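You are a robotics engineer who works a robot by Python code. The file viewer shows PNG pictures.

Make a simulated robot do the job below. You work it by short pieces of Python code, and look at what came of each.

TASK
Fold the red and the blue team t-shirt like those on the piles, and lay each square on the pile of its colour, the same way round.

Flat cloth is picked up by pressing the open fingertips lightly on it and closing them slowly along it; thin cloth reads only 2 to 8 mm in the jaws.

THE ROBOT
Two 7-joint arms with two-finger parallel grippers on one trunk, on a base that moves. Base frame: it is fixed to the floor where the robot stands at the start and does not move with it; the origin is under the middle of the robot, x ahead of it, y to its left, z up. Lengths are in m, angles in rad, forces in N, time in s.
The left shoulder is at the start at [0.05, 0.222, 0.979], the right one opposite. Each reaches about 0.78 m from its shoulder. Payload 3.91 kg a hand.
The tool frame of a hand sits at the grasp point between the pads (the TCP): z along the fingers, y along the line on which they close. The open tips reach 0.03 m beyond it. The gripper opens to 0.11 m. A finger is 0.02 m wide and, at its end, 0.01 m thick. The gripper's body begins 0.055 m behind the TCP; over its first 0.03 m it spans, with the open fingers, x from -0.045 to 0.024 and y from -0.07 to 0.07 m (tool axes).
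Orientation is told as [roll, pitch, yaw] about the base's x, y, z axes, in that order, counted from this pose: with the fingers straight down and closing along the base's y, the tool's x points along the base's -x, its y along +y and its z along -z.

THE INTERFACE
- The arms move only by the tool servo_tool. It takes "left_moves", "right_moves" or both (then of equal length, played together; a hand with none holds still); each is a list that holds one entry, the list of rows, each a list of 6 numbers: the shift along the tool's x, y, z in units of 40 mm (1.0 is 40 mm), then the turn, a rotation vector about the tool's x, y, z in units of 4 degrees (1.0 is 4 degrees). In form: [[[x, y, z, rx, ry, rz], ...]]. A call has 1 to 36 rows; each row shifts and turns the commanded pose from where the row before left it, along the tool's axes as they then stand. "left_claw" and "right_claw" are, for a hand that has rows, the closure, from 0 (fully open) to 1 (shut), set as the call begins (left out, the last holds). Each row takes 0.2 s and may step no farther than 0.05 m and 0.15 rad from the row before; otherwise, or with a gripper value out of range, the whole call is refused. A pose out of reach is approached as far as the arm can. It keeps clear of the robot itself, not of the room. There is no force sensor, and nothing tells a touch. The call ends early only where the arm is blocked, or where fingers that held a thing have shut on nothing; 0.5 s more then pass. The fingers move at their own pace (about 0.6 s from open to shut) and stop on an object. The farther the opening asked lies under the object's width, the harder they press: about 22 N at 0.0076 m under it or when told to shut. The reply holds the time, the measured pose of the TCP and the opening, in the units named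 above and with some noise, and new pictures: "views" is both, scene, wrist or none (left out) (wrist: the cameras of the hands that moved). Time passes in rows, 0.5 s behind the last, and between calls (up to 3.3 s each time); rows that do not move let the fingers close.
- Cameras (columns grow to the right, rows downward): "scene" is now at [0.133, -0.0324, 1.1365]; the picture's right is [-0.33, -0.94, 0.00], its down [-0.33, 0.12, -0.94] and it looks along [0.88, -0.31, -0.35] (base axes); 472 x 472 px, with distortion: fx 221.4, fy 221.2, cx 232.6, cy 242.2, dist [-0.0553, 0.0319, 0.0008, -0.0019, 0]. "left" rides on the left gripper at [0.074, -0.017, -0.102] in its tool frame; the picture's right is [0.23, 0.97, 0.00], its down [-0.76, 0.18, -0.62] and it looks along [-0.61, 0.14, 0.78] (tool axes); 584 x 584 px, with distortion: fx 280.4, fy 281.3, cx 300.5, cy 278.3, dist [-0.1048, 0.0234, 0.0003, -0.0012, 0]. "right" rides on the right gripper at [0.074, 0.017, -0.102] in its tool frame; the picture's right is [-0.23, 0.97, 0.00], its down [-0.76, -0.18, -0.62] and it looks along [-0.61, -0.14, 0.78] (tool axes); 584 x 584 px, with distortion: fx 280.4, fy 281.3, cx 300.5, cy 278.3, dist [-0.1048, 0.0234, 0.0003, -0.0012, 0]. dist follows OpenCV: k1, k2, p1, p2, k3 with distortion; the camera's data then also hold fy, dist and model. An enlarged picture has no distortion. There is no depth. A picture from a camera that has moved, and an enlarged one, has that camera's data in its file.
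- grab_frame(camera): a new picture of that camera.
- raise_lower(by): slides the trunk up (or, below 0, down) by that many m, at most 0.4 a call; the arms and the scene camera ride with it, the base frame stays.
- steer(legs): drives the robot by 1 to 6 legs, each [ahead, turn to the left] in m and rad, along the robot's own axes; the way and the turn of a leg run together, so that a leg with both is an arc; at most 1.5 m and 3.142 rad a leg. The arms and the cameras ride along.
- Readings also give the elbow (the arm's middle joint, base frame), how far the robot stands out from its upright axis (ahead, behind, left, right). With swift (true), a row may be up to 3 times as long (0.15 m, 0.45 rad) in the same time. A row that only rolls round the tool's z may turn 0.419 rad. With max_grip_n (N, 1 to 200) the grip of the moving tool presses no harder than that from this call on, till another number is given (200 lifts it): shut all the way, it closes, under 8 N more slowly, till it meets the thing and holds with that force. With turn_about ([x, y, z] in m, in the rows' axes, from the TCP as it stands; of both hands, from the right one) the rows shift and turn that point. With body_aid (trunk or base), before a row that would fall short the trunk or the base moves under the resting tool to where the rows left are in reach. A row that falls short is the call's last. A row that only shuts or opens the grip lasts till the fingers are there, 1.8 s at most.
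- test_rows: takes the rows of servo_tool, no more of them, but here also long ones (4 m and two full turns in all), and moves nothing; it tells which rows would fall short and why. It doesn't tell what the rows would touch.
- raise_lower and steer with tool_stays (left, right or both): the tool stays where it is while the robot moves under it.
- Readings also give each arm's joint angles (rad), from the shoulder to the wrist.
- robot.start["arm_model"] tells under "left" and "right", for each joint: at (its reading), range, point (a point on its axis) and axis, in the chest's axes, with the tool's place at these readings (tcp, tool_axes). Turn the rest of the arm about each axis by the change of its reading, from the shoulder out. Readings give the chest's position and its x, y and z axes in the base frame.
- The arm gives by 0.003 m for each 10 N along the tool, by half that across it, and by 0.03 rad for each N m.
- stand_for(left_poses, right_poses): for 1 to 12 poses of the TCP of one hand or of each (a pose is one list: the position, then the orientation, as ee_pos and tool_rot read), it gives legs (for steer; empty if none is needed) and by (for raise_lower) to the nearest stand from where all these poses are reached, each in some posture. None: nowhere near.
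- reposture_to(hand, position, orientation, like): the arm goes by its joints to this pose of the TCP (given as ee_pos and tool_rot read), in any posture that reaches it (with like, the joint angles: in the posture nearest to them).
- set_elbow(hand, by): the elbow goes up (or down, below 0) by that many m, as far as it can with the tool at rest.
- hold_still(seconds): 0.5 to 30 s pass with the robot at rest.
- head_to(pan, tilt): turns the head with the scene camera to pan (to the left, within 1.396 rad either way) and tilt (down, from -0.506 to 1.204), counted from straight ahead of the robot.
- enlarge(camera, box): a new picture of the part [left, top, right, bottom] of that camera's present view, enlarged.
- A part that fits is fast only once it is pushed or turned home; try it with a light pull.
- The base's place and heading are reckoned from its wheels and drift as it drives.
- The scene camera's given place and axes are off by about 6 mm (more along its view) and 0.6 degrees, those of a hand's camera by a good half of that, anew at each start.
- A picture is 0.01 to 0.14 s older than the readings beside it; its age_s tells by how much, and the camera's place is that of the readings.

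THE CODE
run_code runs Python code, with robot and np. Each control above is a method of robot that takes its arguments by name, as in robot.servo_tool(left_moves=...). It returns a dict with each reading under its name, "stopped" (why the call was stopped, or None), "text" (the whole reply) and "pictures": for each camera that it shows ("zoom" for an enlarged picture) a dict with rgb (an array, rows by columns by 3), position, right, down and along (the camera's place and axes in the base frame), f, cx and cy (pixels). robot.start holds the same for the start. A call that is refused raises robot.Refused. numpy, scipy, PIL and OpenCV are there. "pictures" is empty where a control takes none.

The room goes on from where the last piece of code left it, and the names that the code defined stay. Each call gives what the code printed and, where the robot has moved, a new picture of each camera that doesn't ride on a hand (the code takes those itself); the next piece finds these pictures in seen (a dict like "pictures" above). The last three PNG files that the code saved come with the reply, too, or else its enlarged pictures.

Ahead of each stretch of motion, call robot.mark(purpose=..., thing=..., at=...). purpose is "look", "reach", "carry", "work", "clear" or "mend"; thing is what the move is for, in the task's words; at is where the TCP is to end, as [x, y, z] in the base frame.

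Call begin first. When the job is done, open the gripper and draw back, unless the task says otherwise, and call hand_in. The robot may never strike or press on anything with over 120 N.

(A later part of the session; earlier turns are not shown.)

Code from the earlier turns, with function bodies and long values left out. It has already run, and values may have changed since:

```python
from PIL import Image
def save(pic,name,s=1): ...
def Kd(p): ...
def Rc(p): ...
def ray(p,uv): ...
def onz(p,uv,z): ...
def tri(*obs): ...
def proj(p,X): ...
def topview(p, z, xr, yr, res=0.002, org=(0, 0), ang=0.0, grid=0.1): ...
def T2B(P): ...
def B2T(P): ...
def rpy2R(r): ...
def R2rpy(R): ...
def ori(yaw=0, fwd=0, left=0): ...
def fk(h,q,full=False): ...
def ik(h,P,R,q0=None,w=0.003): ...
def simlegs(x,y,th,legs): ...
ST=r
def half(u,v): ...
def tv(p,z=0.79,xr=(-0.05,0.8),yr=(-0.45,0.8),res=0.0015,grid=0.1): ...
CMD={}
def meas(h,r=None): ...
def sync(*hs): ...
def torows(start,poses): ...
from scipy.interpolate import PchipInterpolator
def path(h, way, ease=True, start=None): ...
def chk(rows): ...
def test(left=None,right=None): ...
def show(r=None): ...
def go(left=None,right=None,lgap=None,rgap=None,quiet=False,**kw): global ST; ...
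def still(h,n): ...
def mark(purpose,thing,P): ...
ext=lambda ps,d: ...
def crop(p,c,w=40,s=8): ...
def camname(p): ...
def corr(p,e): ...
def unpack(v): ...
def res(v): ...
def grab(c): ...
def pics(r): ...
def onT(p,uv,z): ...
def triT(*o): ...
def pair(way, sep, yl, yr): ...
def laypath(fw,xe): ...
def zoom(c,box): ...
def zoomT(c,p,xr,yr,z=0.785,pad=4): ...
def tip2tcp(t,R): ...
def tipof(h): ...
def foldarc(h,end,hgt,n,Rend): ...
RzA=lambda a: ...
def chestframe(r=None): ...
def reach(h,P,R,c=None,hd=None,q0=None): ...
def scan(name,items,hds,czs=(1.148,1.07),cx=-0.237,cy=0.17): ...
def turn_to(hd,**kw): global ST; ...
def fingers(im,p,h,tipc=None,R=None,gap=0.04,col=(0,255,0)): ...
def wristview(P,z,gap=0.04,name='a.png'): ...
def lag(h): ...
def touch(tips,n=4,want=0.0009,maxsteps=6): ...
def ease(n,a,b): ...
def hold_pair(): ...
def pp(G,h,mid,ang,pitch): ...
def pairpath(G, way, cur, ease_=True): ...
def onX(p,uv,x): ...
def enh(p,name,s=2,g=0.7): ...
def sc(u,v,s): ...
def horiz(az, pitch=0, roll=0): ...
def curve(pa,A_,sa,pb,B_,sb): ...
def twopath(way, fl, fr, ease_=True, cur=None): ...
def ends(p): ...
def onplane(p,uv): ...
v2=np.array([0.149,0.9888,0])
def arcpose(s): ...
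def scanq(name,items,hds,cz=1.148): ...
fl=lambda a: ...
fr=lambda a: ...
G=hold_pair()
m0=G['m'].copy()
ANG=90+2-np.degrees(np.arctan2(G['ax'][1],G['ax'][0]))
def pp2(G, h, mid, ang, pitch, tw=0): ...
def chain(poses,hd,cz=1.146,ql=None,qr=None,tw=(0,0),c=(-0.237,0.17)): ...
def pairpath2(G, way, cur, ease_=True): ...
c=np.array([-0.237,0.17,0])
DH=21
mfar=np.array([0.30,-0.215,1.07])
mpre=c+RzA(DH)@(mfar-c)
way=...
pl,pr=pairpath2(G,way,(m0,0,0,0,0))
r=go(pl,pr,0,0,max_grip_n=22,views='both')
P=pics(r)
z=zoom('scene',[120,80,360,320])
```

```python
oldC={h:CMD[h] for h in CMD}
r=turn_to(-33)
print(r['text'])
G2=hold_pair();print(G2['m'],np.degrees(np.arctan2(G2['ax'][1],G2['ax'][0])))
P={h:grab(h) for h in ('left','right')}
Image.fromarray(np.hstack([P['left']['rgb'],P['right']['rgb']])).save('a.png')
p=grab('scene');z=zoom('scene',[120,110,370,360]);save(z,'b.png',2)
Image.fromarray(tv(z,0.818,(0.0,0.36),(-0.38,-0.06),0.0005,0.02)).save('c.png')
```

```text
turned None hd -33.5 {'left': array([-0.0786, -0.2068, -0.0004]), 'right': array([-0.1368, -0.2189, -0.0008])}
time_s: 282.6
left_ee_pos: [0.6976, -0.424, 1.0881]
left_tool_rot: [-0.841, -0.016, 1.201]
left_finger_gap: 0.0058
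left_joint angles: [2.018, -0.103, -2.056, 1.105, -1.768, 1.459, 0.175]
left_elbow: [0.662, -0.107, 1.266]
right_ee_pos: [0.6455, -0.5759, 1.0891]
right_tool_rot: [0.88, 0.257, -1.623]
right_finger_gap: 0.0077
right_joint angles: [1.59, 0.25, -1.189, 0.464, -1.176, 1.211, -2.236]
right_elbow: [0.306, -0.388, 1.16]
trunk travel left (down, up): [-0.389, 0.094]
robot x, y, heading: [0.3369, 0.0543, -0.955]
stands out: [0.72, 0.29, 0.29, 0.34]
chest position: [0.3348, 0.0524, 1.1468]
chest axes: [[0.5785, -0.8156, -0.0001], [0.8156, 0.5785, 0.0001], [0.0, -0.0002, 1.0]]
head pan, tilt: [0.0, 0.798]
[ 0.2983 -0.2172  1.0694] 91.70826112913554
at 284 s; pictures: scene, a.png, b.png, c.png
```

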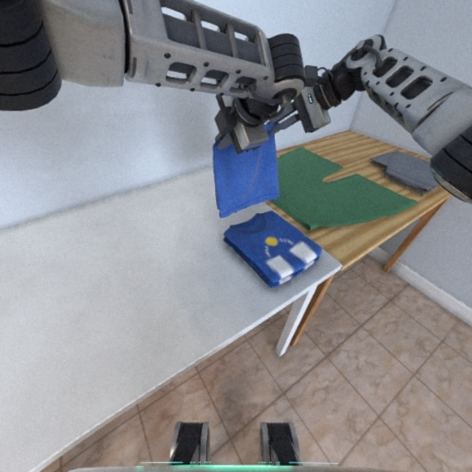

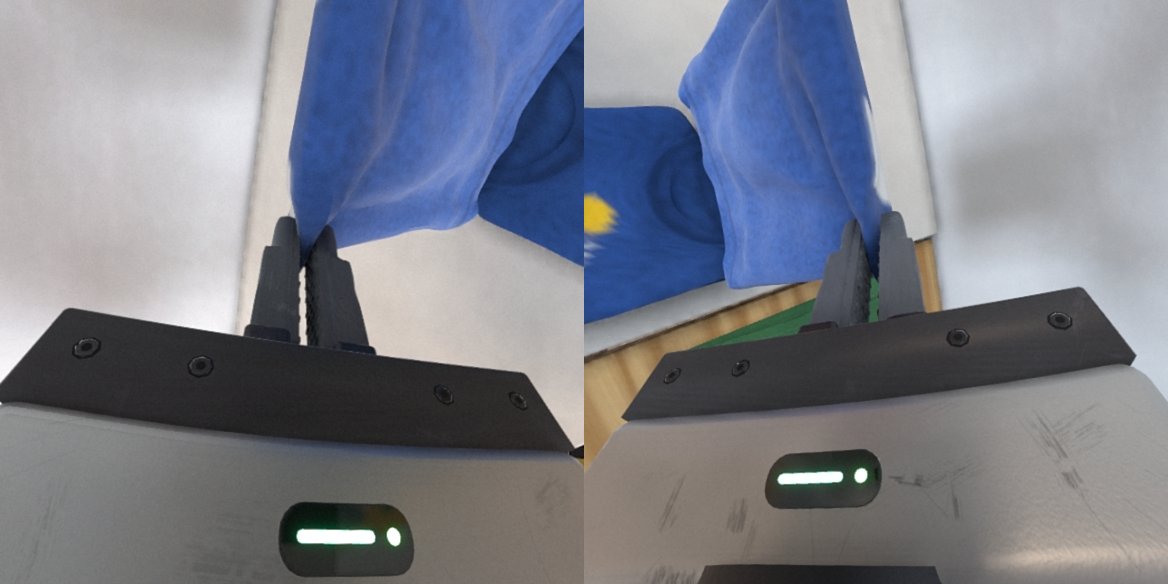

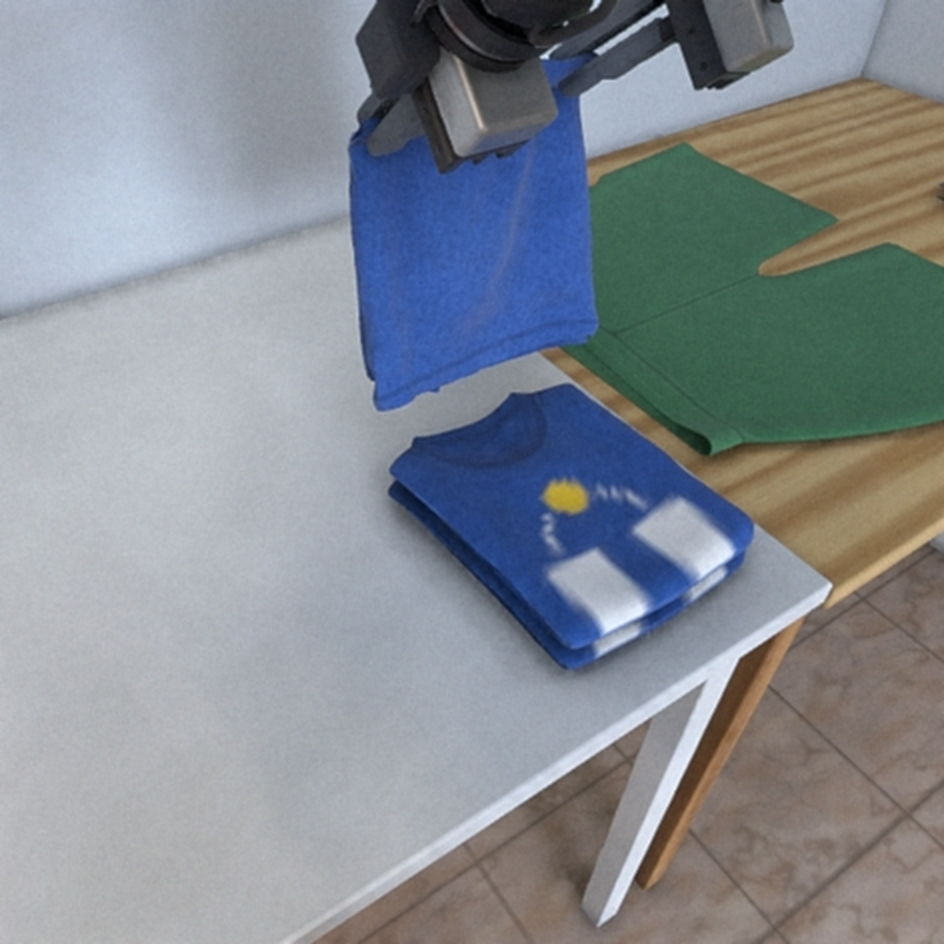

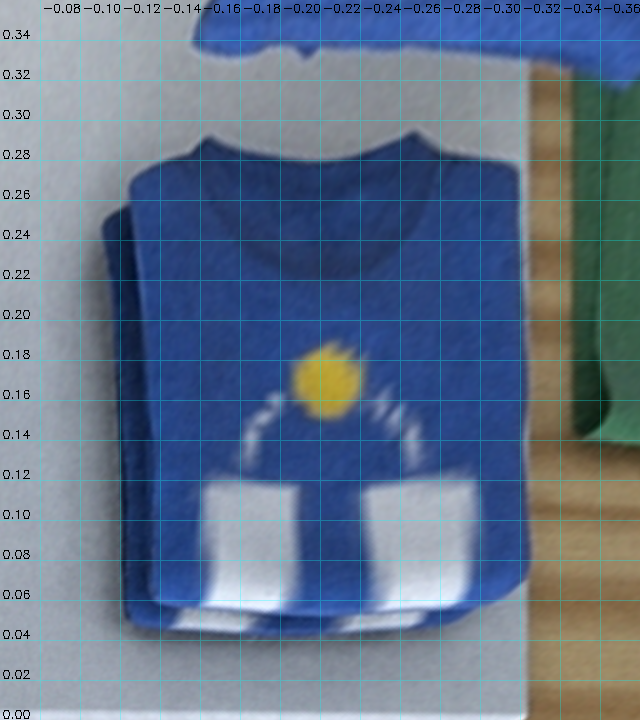

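```python
print('L hem',triT((z,(188,202)),(P['left'],(477,213)),(P['right'],(681-584,97))))
print('L hem',triT((z,(188,202)),(P['right'],(681-584,97))))
print('L hem',triT((z,(188,202)),(P['left'],(477,213))))
print('R hem',triT((z,(298.5,164)),(P['right'],(727-584,286))))
print('dot',triT((z,(282.5,248)),(P['right'],(597-584,214))))
print(tipof('left'),tipof('right'))
ims=[tv(P[h],0.818,(0.0,0.4),(-0.38,-0.06),0.0006,0.02) for h in ('left','right')]
Image.fromarray(np.hstack(ims)).save('a.png')
```

```text
L hem (array([ 0.2711, -0.1358,  0.8709]), [0.0168, 0.0108, 0.0062])
L hem (array([ 0.2765, -0.1325,  0.8701]), [0.0114, 0.0114])
L hem (array([ 0.2714, -0.1332,  0.8745]), [0.0138, 0.0138])
R hem (array([ 0.2549, -0.3216,  0.8858]), [0.0017, 0.0017])
dot (array([ 0.1734, -0.2272,  0.8124]), [0.0007, 0.0007])
[ 0.2961 -0.1427  1.0681] [ 0.3005 -0.2917  1.0706]
at 284 s; pictures: a.png
```

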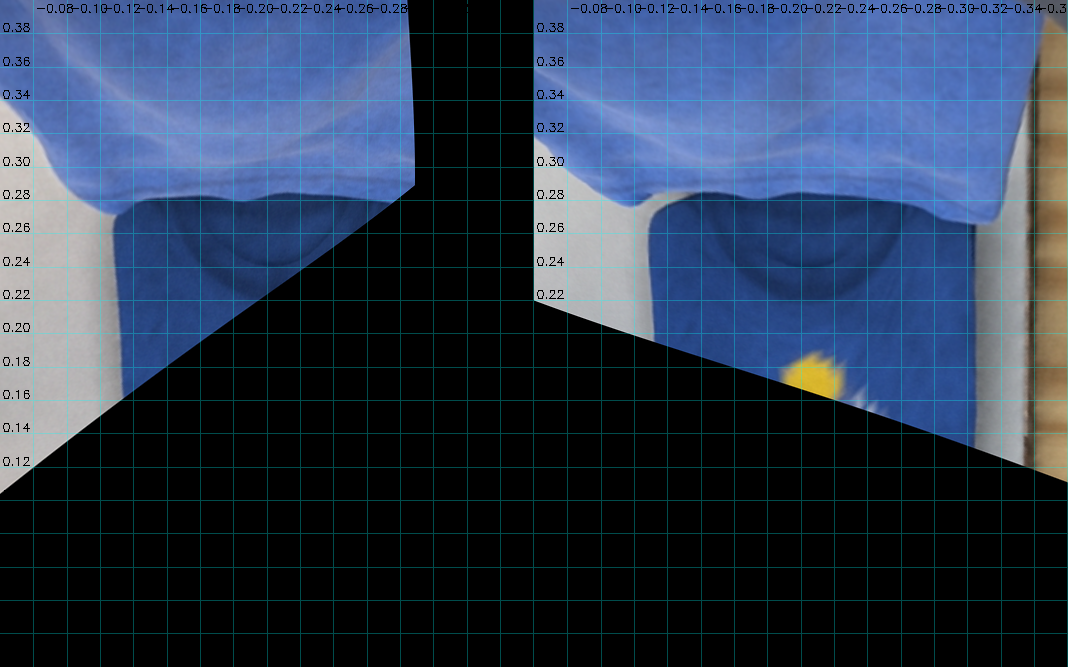

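```python
G=G2;qlq=ST['left_joint angles'];qrq=ST['right_joint angles'];c0,A=chestframe();print(c0)
for pit in (0,-6,-12):
    for tw in (0,4,8):
        s='pit %d tw %d: '%(pit,tw)
        for X in (0.325,0.335,0.345,0.355):
            P_,R_=pp2(G,'right',[X,-0.222,1.01],0.3,pit,tw);qq,e,er,pts=reach('right',P_,R_,q0=qrq)
            P_,R_=pp2(G,'left',[X,-0.222,1.01],0.3,pit,tw);q2,e2,er2,pts=reach('left',P_,R_,q0=qlq)
            s+=' | %.3f r %.3f q4 %.2f l %.3f'%(X,e,qq[3],e2)
        print(s)
for h in CMD: print(h,CMD[h][1][:,2])
```

```text
[-0.2368  0.1699  1.1468]
pit 0 tw 0:  | 0.325 r 0.008 q4 0.14 l 0.000 | 0.335 r 0.013 q4 0.14 l 0.000 | 0.345 r 0.018 q4 0.14 l 0.000 | 0.355 r 0.023 q4 0.14 l 0.000
pit 0 tw 4:  | 0.325 r 0.005 q4 0.14 l 0.000 | 0.335 r 0.010 q4 0.14 l 0.000 | 0.345 r 0.015 q4 0.14 l 0.000 | 0.355 r 0.020 q4 0.14 l 0.000
pit 0 tw 8:  | 0.325 r 0.002 q4 0.15 l 0.000 | 0.335 r 0.007 q4 0.14 l 0.000 | 0.345 r 0.012 q4 0.14 l 0.000 | 0.355 r 0.017 q4 0.14 l 0.000
pit -6 tw 0:  | 0.325 r 0.002 q4 0.15 l 0.000 | 0.335 r 0.007 q4 0.14 l 0.000 | 0.345 r 0.012 q4 0.14 l 0.000 | 0.355 r 0.017 q4 0.14 l 0.000
pit -6 tw 4:  | 0.325 r 0.000 q4 0.32 l 0.000 | 0.335 r 0.003 q4 0.15 l 0.000 | 0.345 r 0.008 q4 0.14 l 0.000 | 0.355 r 0.013 q4 0.14 l 0.000
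pit -6 tw 8:  | 0.325 r 0.000 q4 0.48 l 0.000 | 0.335 r 0.000 q4 0.24 l 0.000 | 0.345 r 0.005 q4 0.14 l 0.000 | 0.355 r 0.010 q4 0.14 l 0.000
pit -12 tw 0:  | 0.325 r 0.000 q4 0.38 l 0.000 | 0.335 r 0.002 q4 0.15 l 0.000 | 0.345 r 0.007 q4 0.14 l 0.000 | 0.355 r 0.012 q4 0.14 l 0.000
pit -12 tw 4:  | 0.325 r 0.000 q4 0.53 l 0.000 | 0.335 r 0.000 q4 0.35 l 0.000 | 0.345 r 0.003 q4 0.15 l 0.000 | 0.355 r 0.008 q4 0.14 l 0.000
pit -12 tw 8:  | 0.325 r 0.000 q4 0.64 l 0.000 | 0.335 r 0.000 q4 0.51 l 0.000 | 0.345 r 0.000 q4 0.30 l 0.000 | 0.355 r 0.004 q4 0.15 l 0.000
left [ 0.7453  0.0108 -0.6666]
right [ 0.6815  0.3947 -0.6162]
at 284 s; pictures: none, as the robot has not moved
```

```python
m1=G['m'].copy()
way=[(4,[0.336,-0.214,1.035],0.3,-11,3,4),(3,[0.333,-0.214,0.993],0.3,-11,3,4),(5,[0.262,-0.219,0.975],0.3,-5,1,1)]
pl,pr=pairpath2(G,way,(m1,0,0,0,0));t=test(pl,pr)
if 'every row' in t['text']:
    r=go(pl,pr,views='wrist');P=pics(r)
    Image.fromarray(np.hstack([P['left']['rgb'],P['right']['rgb']])).save('a.png')
    z=zoom('scene',[170,140,350,320]);save(z,'b.png',2)
```

```text
left 12 (np.float64(0.021), np.float64(0.075))
right 12 (np.float64(0.021), np.float64(0.077))
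every row is in reach
left T [ 0.2356 -0.1448  0.9916] err mm [ 0.2 -0.1 -0.1] rot err 0.004 gap 0.0058 q [1.847, -0.164, -2.107, 1.237, -1.979, 1.496, 0.475]
right T [ 0.2431 -0.3052  0.9933] err mm [ 0.4 -0.1  0.2] rot err 0.002 gap 0.0077 q [1.309, 0.515, -1.168, 0.93, -1.18, 0.951, -2.25]
t 287.9 stopped None chest [-0.2367  0.1701  1.1463] hd -0.585
at 288 s; pictures: scene, a.png, b.png
```

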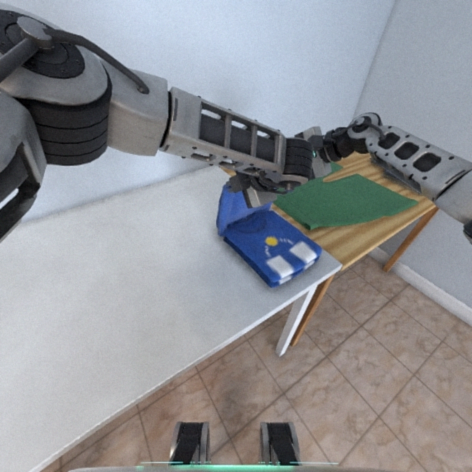

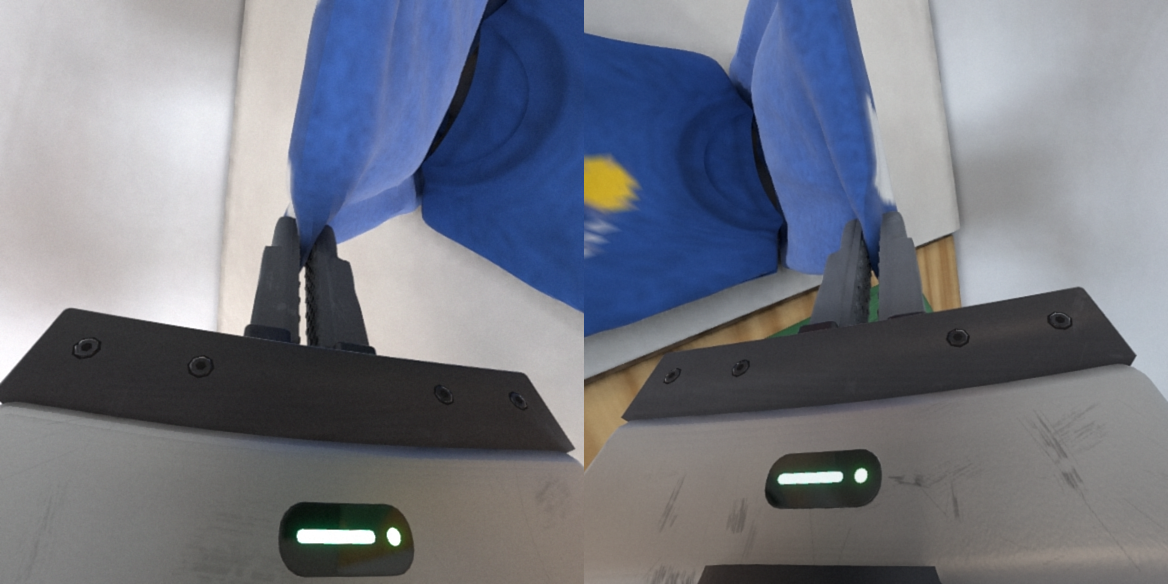

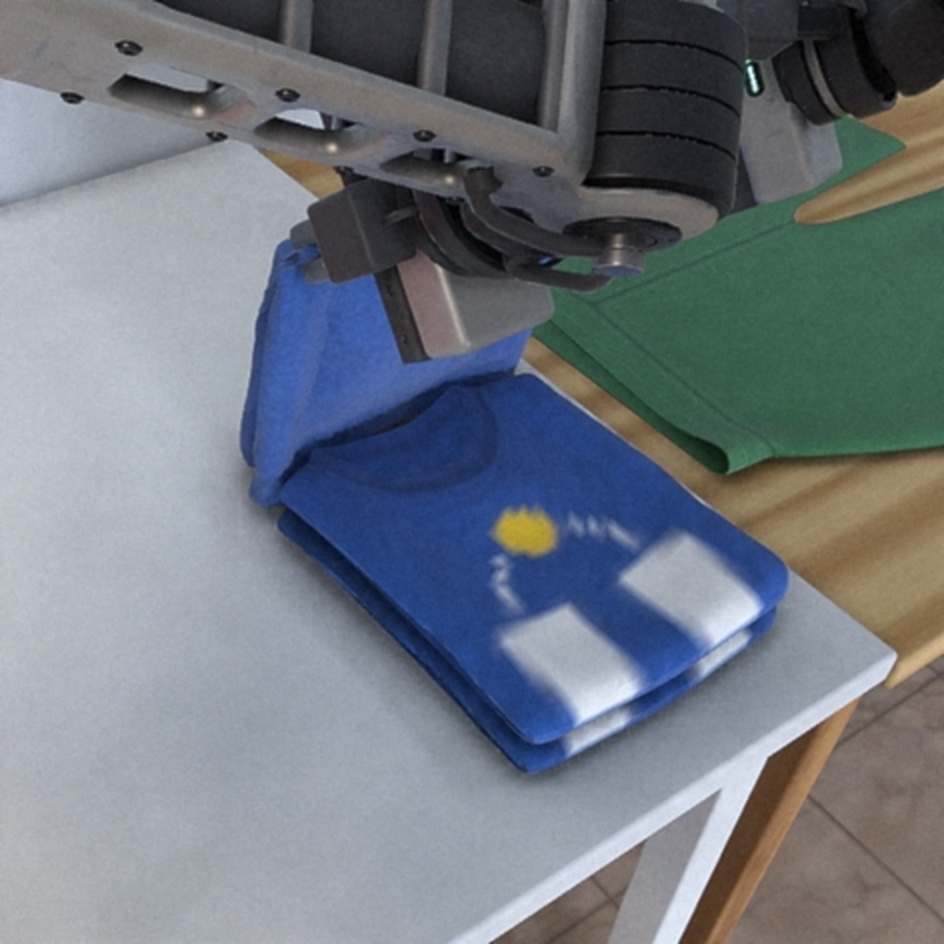

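```python
cur=(np.array([0.262,-0.219,0.975]),0.3,-5,1,1)
way=[(5,[0.19,-0.224,0.932],0.3,1,0,0),(5,[0.127,-0.228,0.873],0.3,8,0,-1),(3,[0.102,-0.229,0.848],0.3,12,0,-2)]
pl,pr=pairpath2(G,way,cur);t=test(pl,pr)
if 'every row' in t['text']:
    r=go(pl,pr,views='wrist');P=pics(r)
    Image.fromarray(np.hstack([P['left']['rgb'],P['right']['rgb']])).save('a.png')
    z=zoom('scene',[190,160,350,320]);save(z,'b.png',2)
    ims=[tv(P[h],0.835,(0.0,0.36),(-0.38,-0.06),0.0006,0.02) for h in ('left','right')]+[tv(z,0.835,(0.0,0.36),(-0.38,-0.06),0.0006,0.02)]
    Image.fromarray(np.hstack(ims)).save('c.png')
```

```text
left 13 (np.float64(0.019), np.float64(0.027))
right 13 (np.float64(0.019), np.float64(0.027))
every row is in reach
left T [ 0.0821 -0.1553  0.8708] err mm [ 0.4 -0.5 -0.2] rot err 0.002 gap 0.0058 q [1.566, -0.342, -2.009, 1.223, -1.939, 1.538, 0.668]
right T [ 0.0888 -0.317   0.8717] err mm [ 0.3 -1.1  0.4] rot err 0.003 gap 0.0077 q [1.077, 0.895, -1.248, 1.328, -1.194, 0.986, -2.136]
t 291.3 stopped None chest [-0.2369  0.1701  1.1467] hd -0.585
at 292 s; pictures: scene, a.png, b.png, c.png
```

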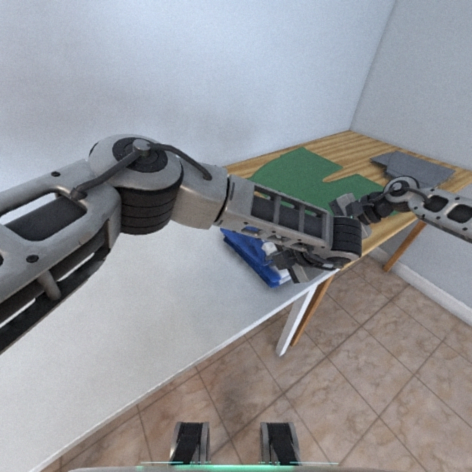

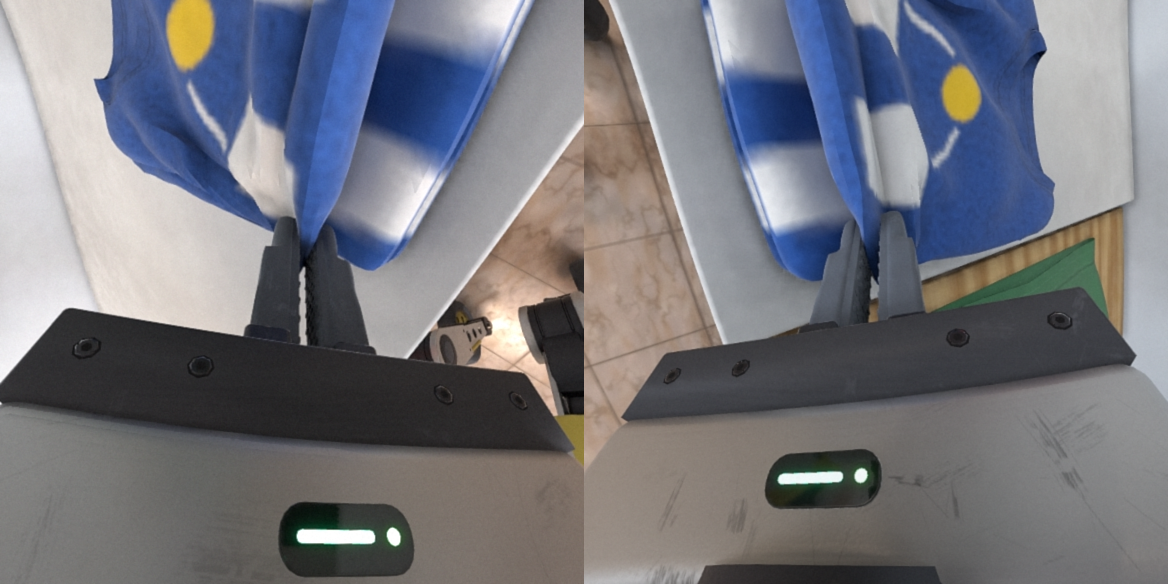

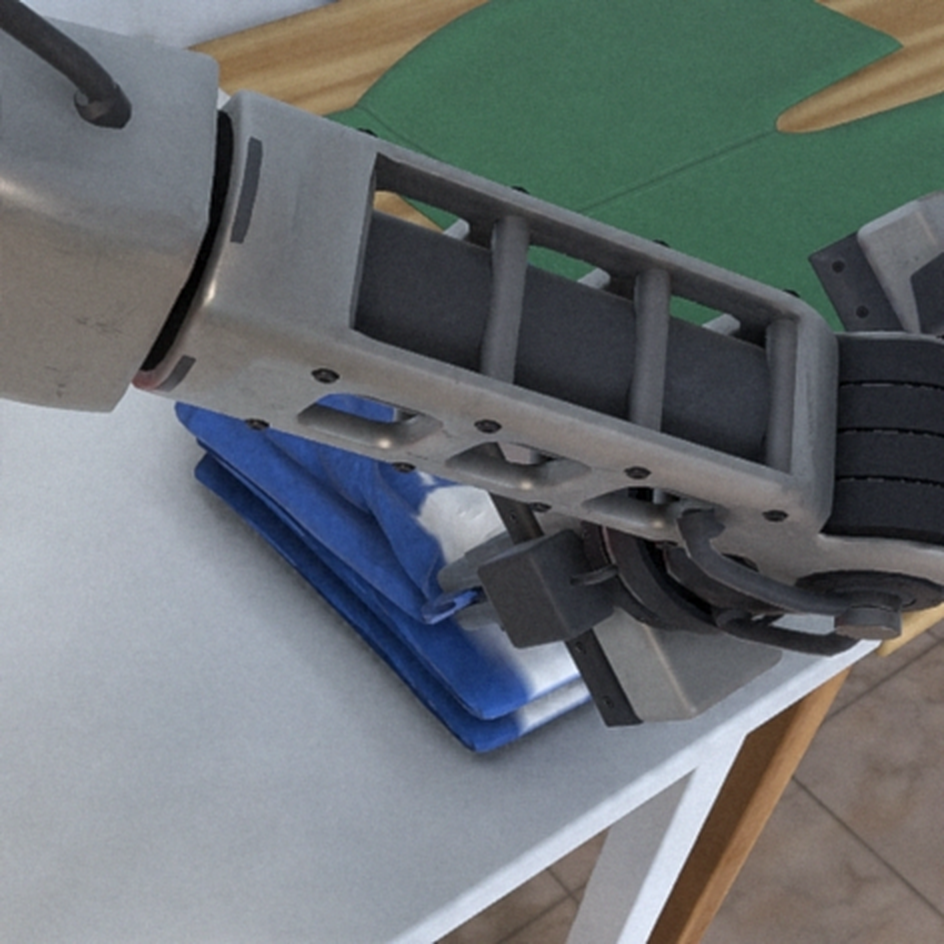

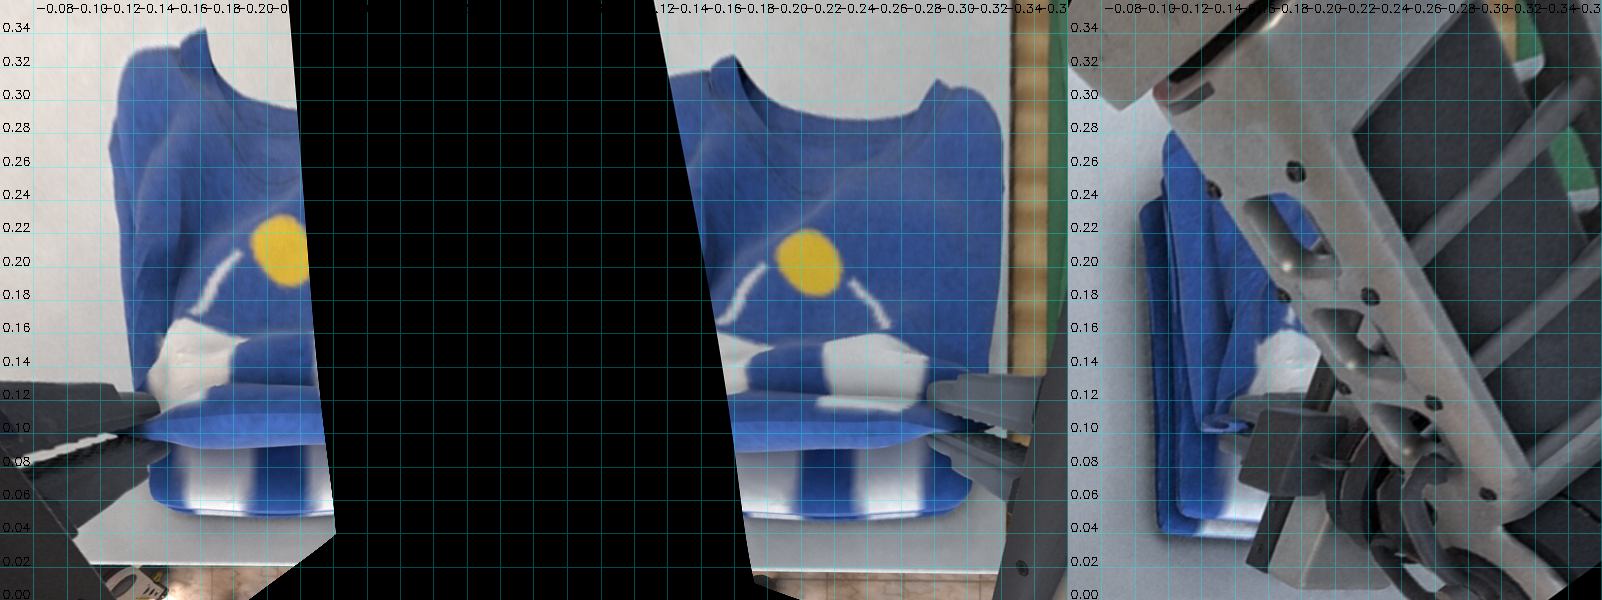

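```python
print('dot',triT((P['left'],(191,32)),(P['right'],(961-584,93))))
print('collar L',triT((P['left'],(95,80)),(P['right'],(1039-584,29))))
print('stripe L top',triT((P['left'],(250,100)),(P['right'],(897-584,50))))
for zz in (0.82,0.83,0.84):
    print(zz,'collar R',onT(P['right'],(1054-584,183),zz).round(3),'shoulder R',onT(P['right'],(1045-584,222),zz).round(3),'shoulder L',onT(P['left'],(112,140),zz).round(3))
zl=zoom('left',[60,0,420,300]);zr=zoom('right',[150,0,510,300])
Image.fromarray(np.hstack([zl['rgb'],zr['rgb']])).save('a.png')
```

```text
dot (array([ 0.1889, -0.2302,  0.8474]), [0.0008, 0.0008])
collar L (array([ 0.2449, -0.1972,  0.8736]), [0.0004, 0.0004])
stripe L top (array([ 0.1422, -0.2088,  0.8489]), [0.0006, 0.0006])
0.82 collar R [ 0.34  -0.302  0.82 ] shoulder R [ 0.315 -0.339  0.82 ] shoulder L [ 0.359 -0.126  0.82 ]
0.83 collar R [ 0.321 -0.301  0.83 ] shoulder R [ 0.298 -0.336  0.83 ] shoulder L [ 0.335 -0.133  0.83 ]
0.84 collar R [ 0.302 -0.301  0.84 ] shoulder R [ 0.28  -0.333  0.84 ] shoulder L [ 0.312 -0.14   0.84 ]
at 295 s; pictures: a.png
```

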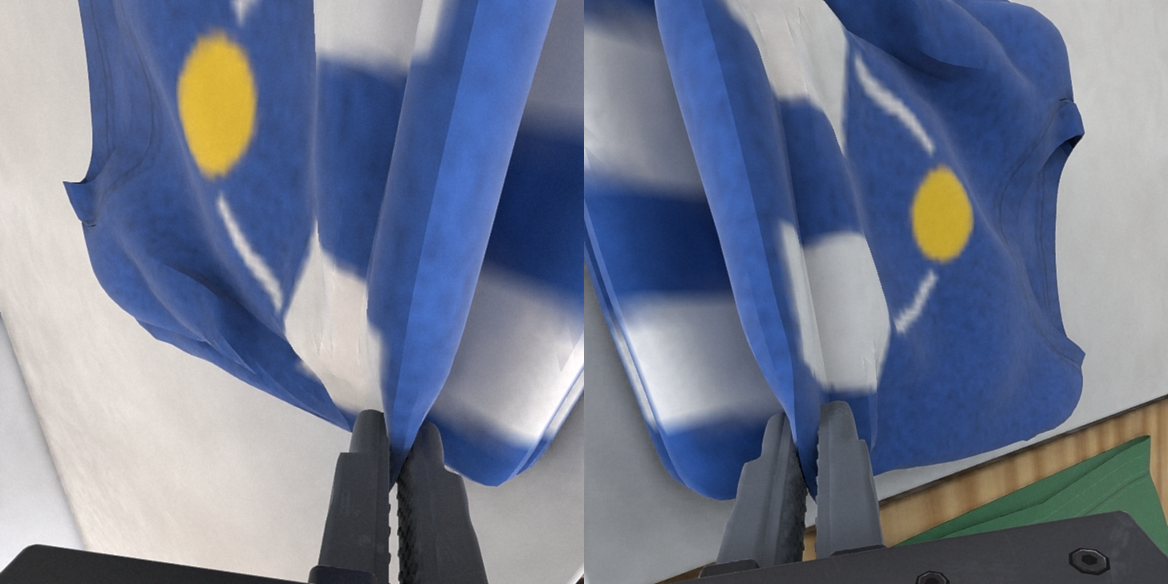

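```python
cur=(np.array([0.102,-0.229,0.848]),0.3,12,0,-2)
way=[(4,[0.089,-0.2255,0.844],3.8,11,1,-2)]
pl,pr=pairpath2(G,way,cur);t=test(pl,pr)
if 'every row' in t['text']:
    r=go(pl,pr,views='wrist');P=pics(r)
    Image.fromarray(np.hstack([P['left']['rgb'],P['right']['rgb']])).save('a.png')
    z=zoom('scene',[190,160,350,320]);save(z,'b.png',2)
    ims=[tv(P[h],0.842,(0.0,0.36),(-0.38,-0.06),0.0006,0.02) for h in ('left','right')]
    Image.fromarray(np.hstack(ims)).save('c.png')
```

```text
left 4 (np.float64(0.006), np.float64(0.023))
right 4 (np.float64(0.003), np.float64(0.021))
every row is in reach
left T [ 0.0639 -0.1526  0.8665] err mm [ 0.1 -0.2 -0.1] rot err 0.002 gap 0.0058 q [1.499, -0.372, -1.963, 1.208, -2.002, 1.63, 0.744]
right T [ 0.0803 -0.3131  0.8674] err mm [-0.1  0.   0.4] rot err 0.004 gap 0.0077 q [1.052, 0.908, -1.236, 1.335, -1.168, 1.005, -2.218]
t 300.8 stopped None chest [-0.2368  0.17    1.1468] hd -0.585
at 301 s; pictures: scene, a.png, b.png, c.png
```

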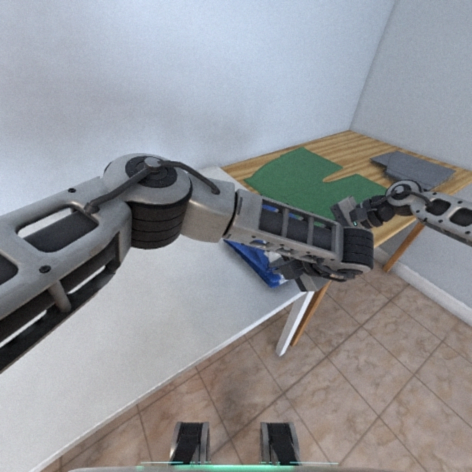

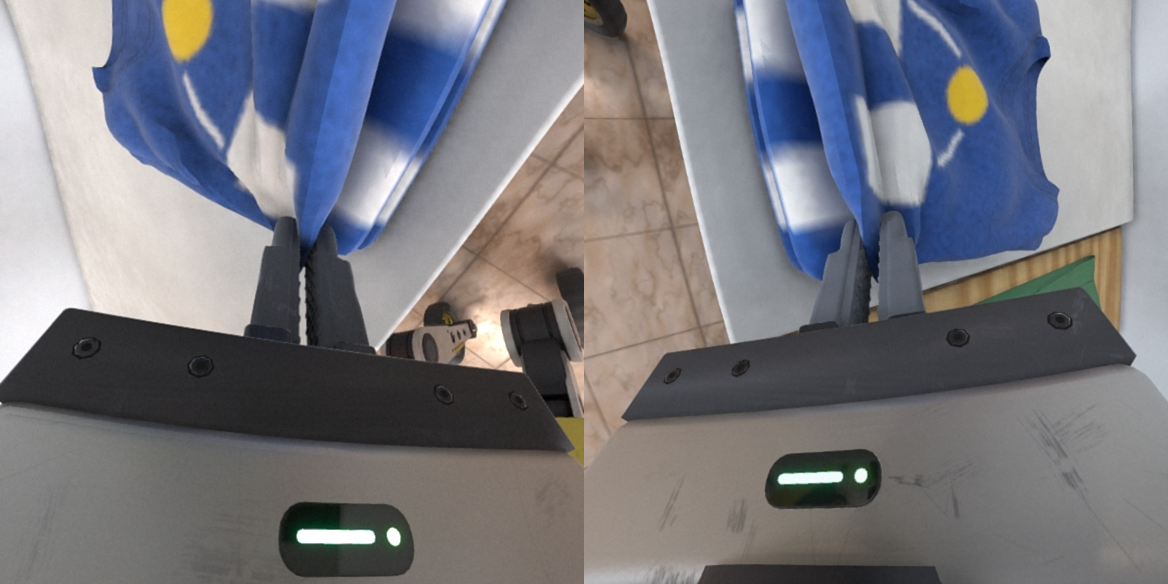

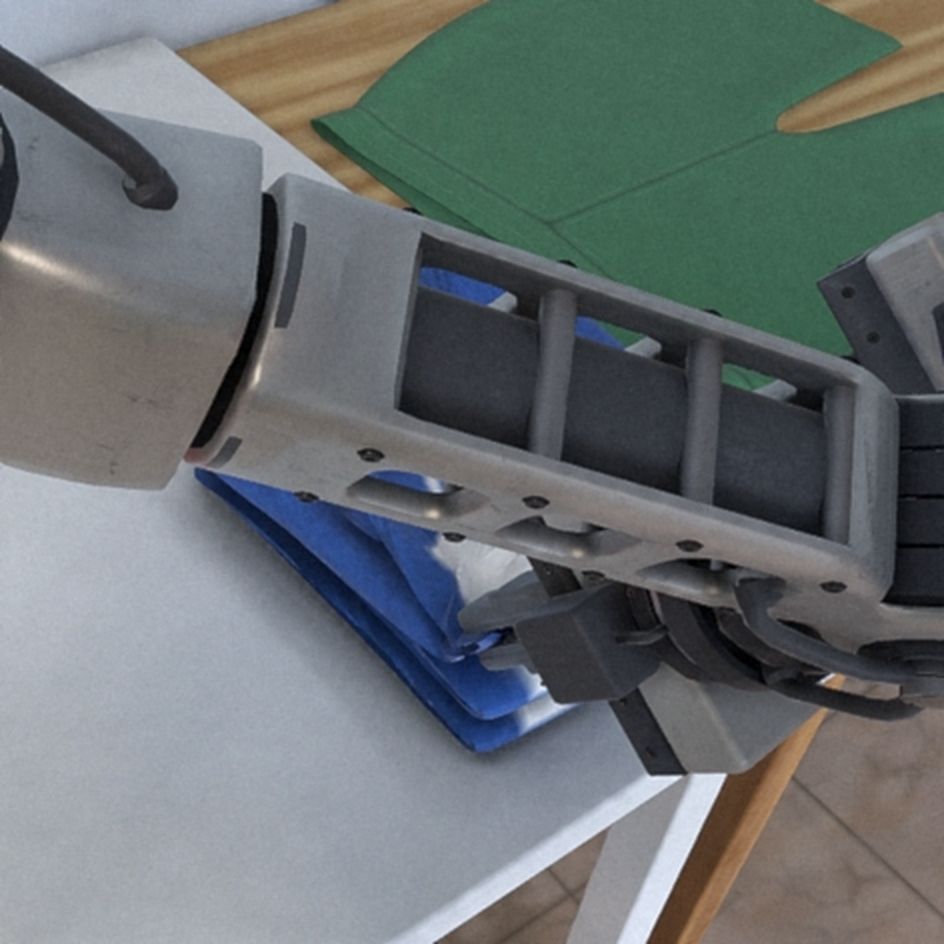

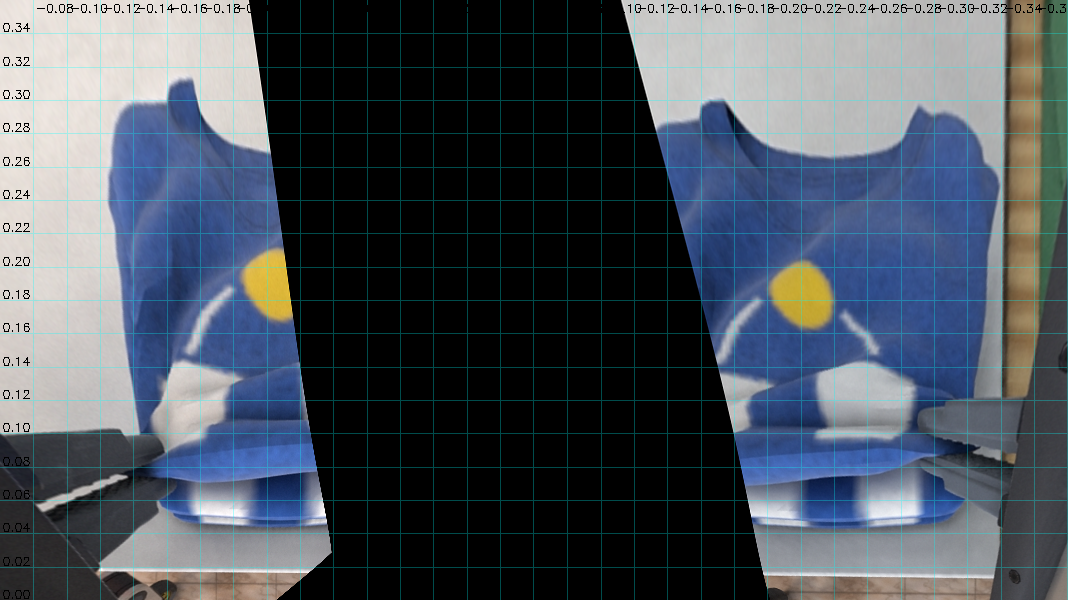

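```python
print(tipof('left'),tipof('right'),ST['time_s'],ST['left_finger_gap'],ST['right_finger_gap'])
P={h:grab(h) for h in ('left','right')}
Image.fromarray(np.hstack([P['left']['rgb'],P['right']['rgb']])).save('a.png')
def dotpx(p):
    a=p['rgb'].astype(int);m=(a[...,0]>170)&(a[...,1]>140)&(a[...,2]<90)
    import cv2
    n,lab,st,ce=cv2.connectedComponentsWithStats(m.astype(np.uint8));k=1+np.argmax(st[1:,4]);return ce[k],st[k]
print([dotpx(P[h]) for h in P])
print('dot',triT((P['left'],(187,22)),(P['right'],tuple(dotpx(P['right'])[0]))))
cur=(np.array([0.089,-0.2255,0.844]),3.8,11,1,-2)
way=[(3,[0.086,-0.2255,0.846],3.8,11,1,-2),(4,[0.032,-0.2255,0.853],3.8,12,8,-2),(6,[0.02,-0.215,0.97],3.8,28,8,-2)]
pl,pr=pairpath2(G,way,cur);t=test(pl,pr)
```

```text
[ 0.0818 -0.1513  0.8427] [ 0.0962 -0.2997  0.8453] 300.8 0.0058 0.0077
[(array([186.5474,  24.1389]), array([ 164,    0,   47,   58, 2110], dtype=int32)), (array([383.2959,  96.036 ]), array([ 366,   69,   37,   53, 1416], dtype=int32))]
dot (array([ 0.1757, -0.2243,  0.8489]), [0.0009, 0.0009])
left 13 (np.float64(0.031), np.float64(0.072))
right 13 (np.float64(0.031), np.float64(0.072))
every row is in reach
at 301 s; pictures: scene, a.png
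```

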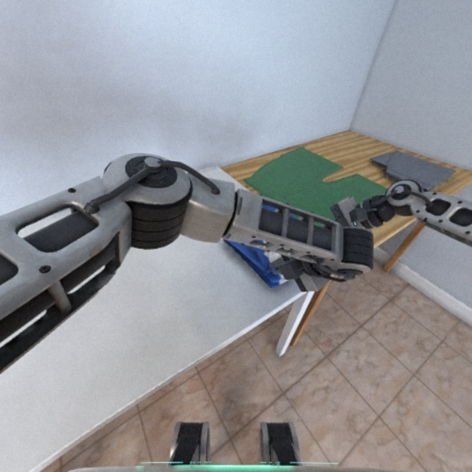

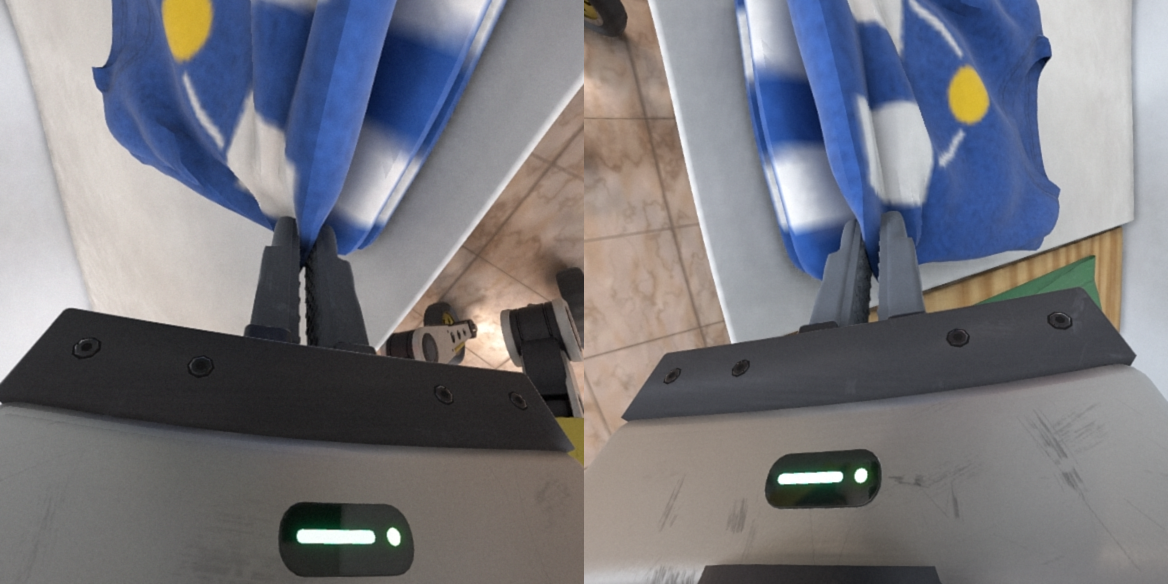

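```python
mark('clear','blue t-shirt',pl[-1][0])
r=go(pl,pr,0.035,0.035,views='wrist');P=pics(r)
Image.fromarray(np.hstack([P['left']['rgb'],P['right']['rgb']])).save('a.png')
z=zoom('scene',[200,170,350,320]);save(z,'b.png',2)
ims=[tv(P[h],0.84,(0.0,0.36),(-0.38,-0.06),0.0006,0.02) for h in ('left','right')]+[tv(z,0.84,(0.0,0.36),(-0.38,-0.06),0.0006,0.02)]
Image.fromarray(np.hstack(ims)).save('c.png')
```

```text
left T [ 0.0022 -0.1381  0.9971] err mm [0.  0.6 0.4] rot err 0.007 gap 0.0348 q [1.679, -0.225, -1.574, 1.518, -1.787, 1.742, 0.88]
right T [ 0.0177 -0.3016  0.9973] err mm [-0.7  0.3  0.3] rot err 0.005 gap 0.0346 q [1.367, 1.052, -1.248, 1.585, -1.208, 1.442, -1.78]
t 304.4 stopped None chest [-0.2369  0.1701  1.1474] hd -0.585
at 304 s; pictures: scene, a.png, b.png, c.png
```

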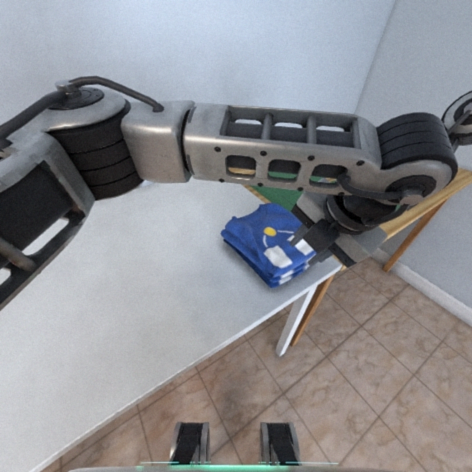

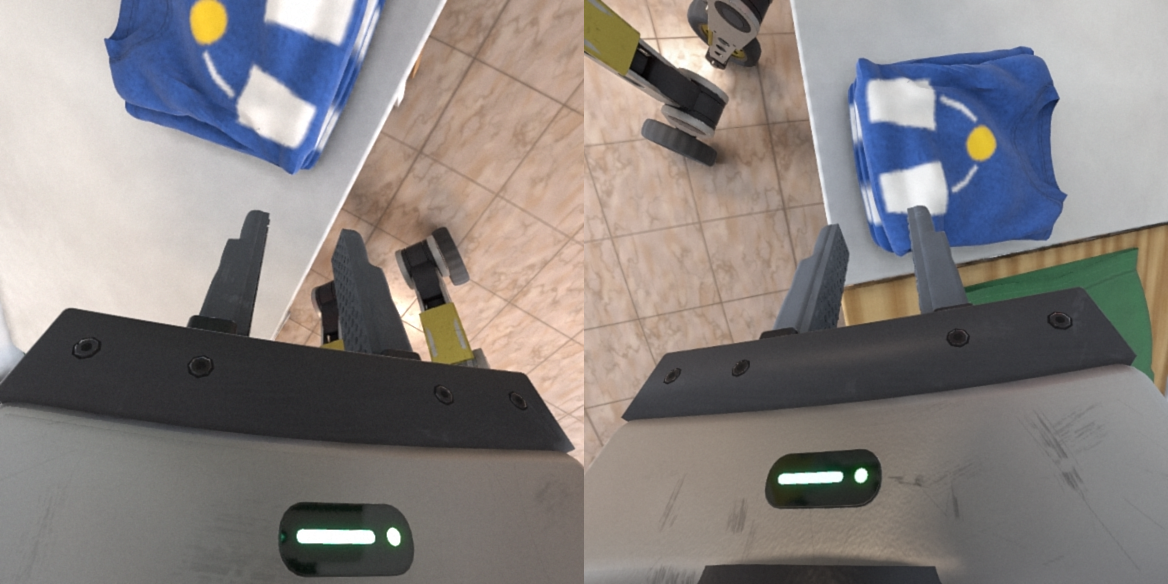

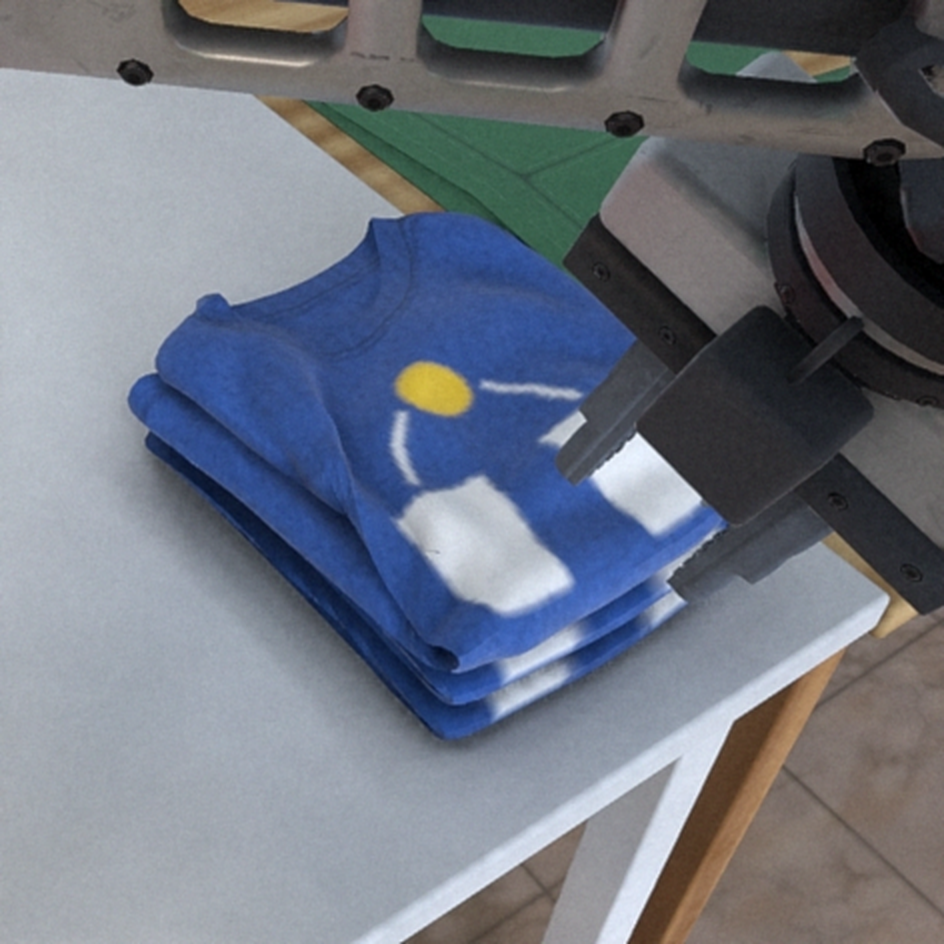

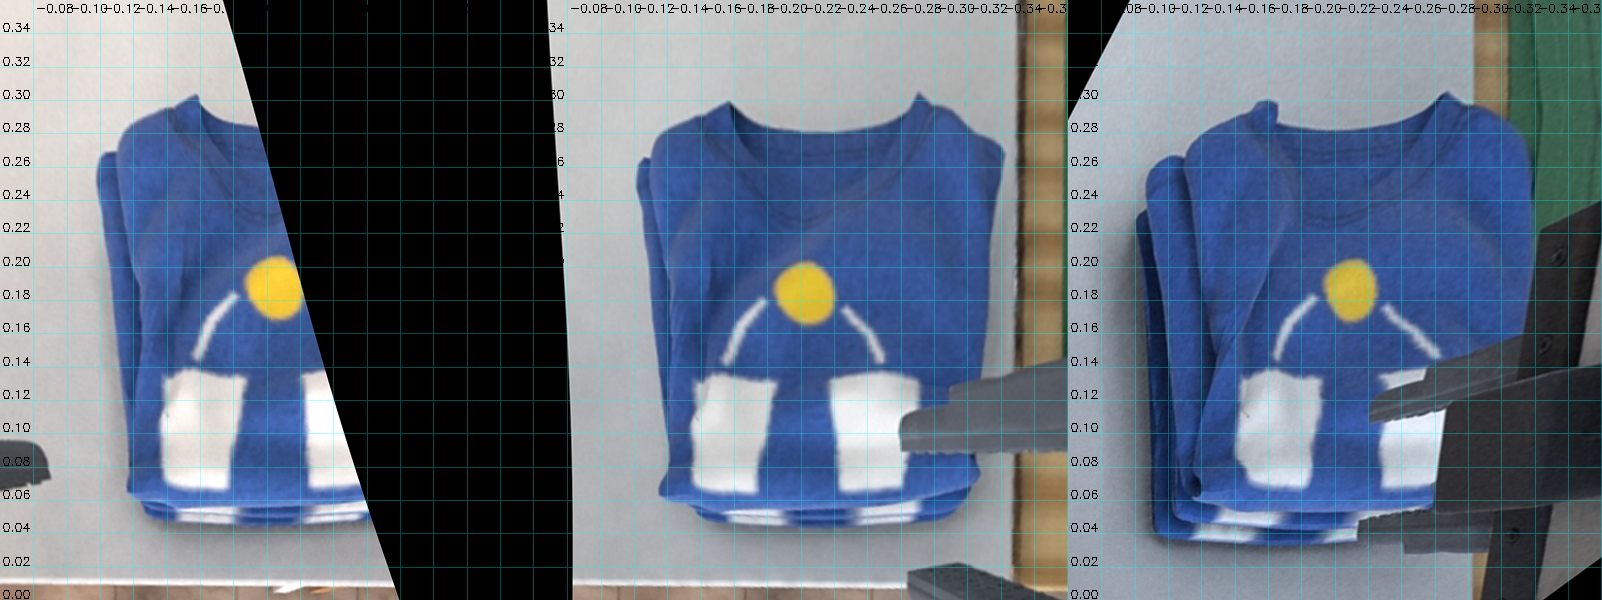

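```python
zr=zoom('right',[250,20,510,280]);save(zr,'a.png',2)
zl=zoom('left',[90,0,400,310]);save(zl,'b.png',1)
p=grab('scene')
print('dot',triT((P['left'],tuple(dotpx(P['left'])[0])),(P['right'],(981-584,143))))
RLf=CMD['left'][1];RRf=CMD['right'][1]
pl=path('left',[(7,CMD['left'][0]+[-0.02,0.10,0.06],RLf)]);pr=path('right',[(7,CMD['right'][0]+[-0.05,-0.01,0.06],RRf)])
test(pl,pr)
```

```text
dot (array([ 0.1769, -0.2246,  0.8522]), [0.0009, 0.0009])
left 7 (np.float64(0.02), np.float64(0.0))
right 7 (np.float64(0.013), np.float64(0.0))
every row is in reach
at 304 s; pictures: scene, a.png, b.png
```

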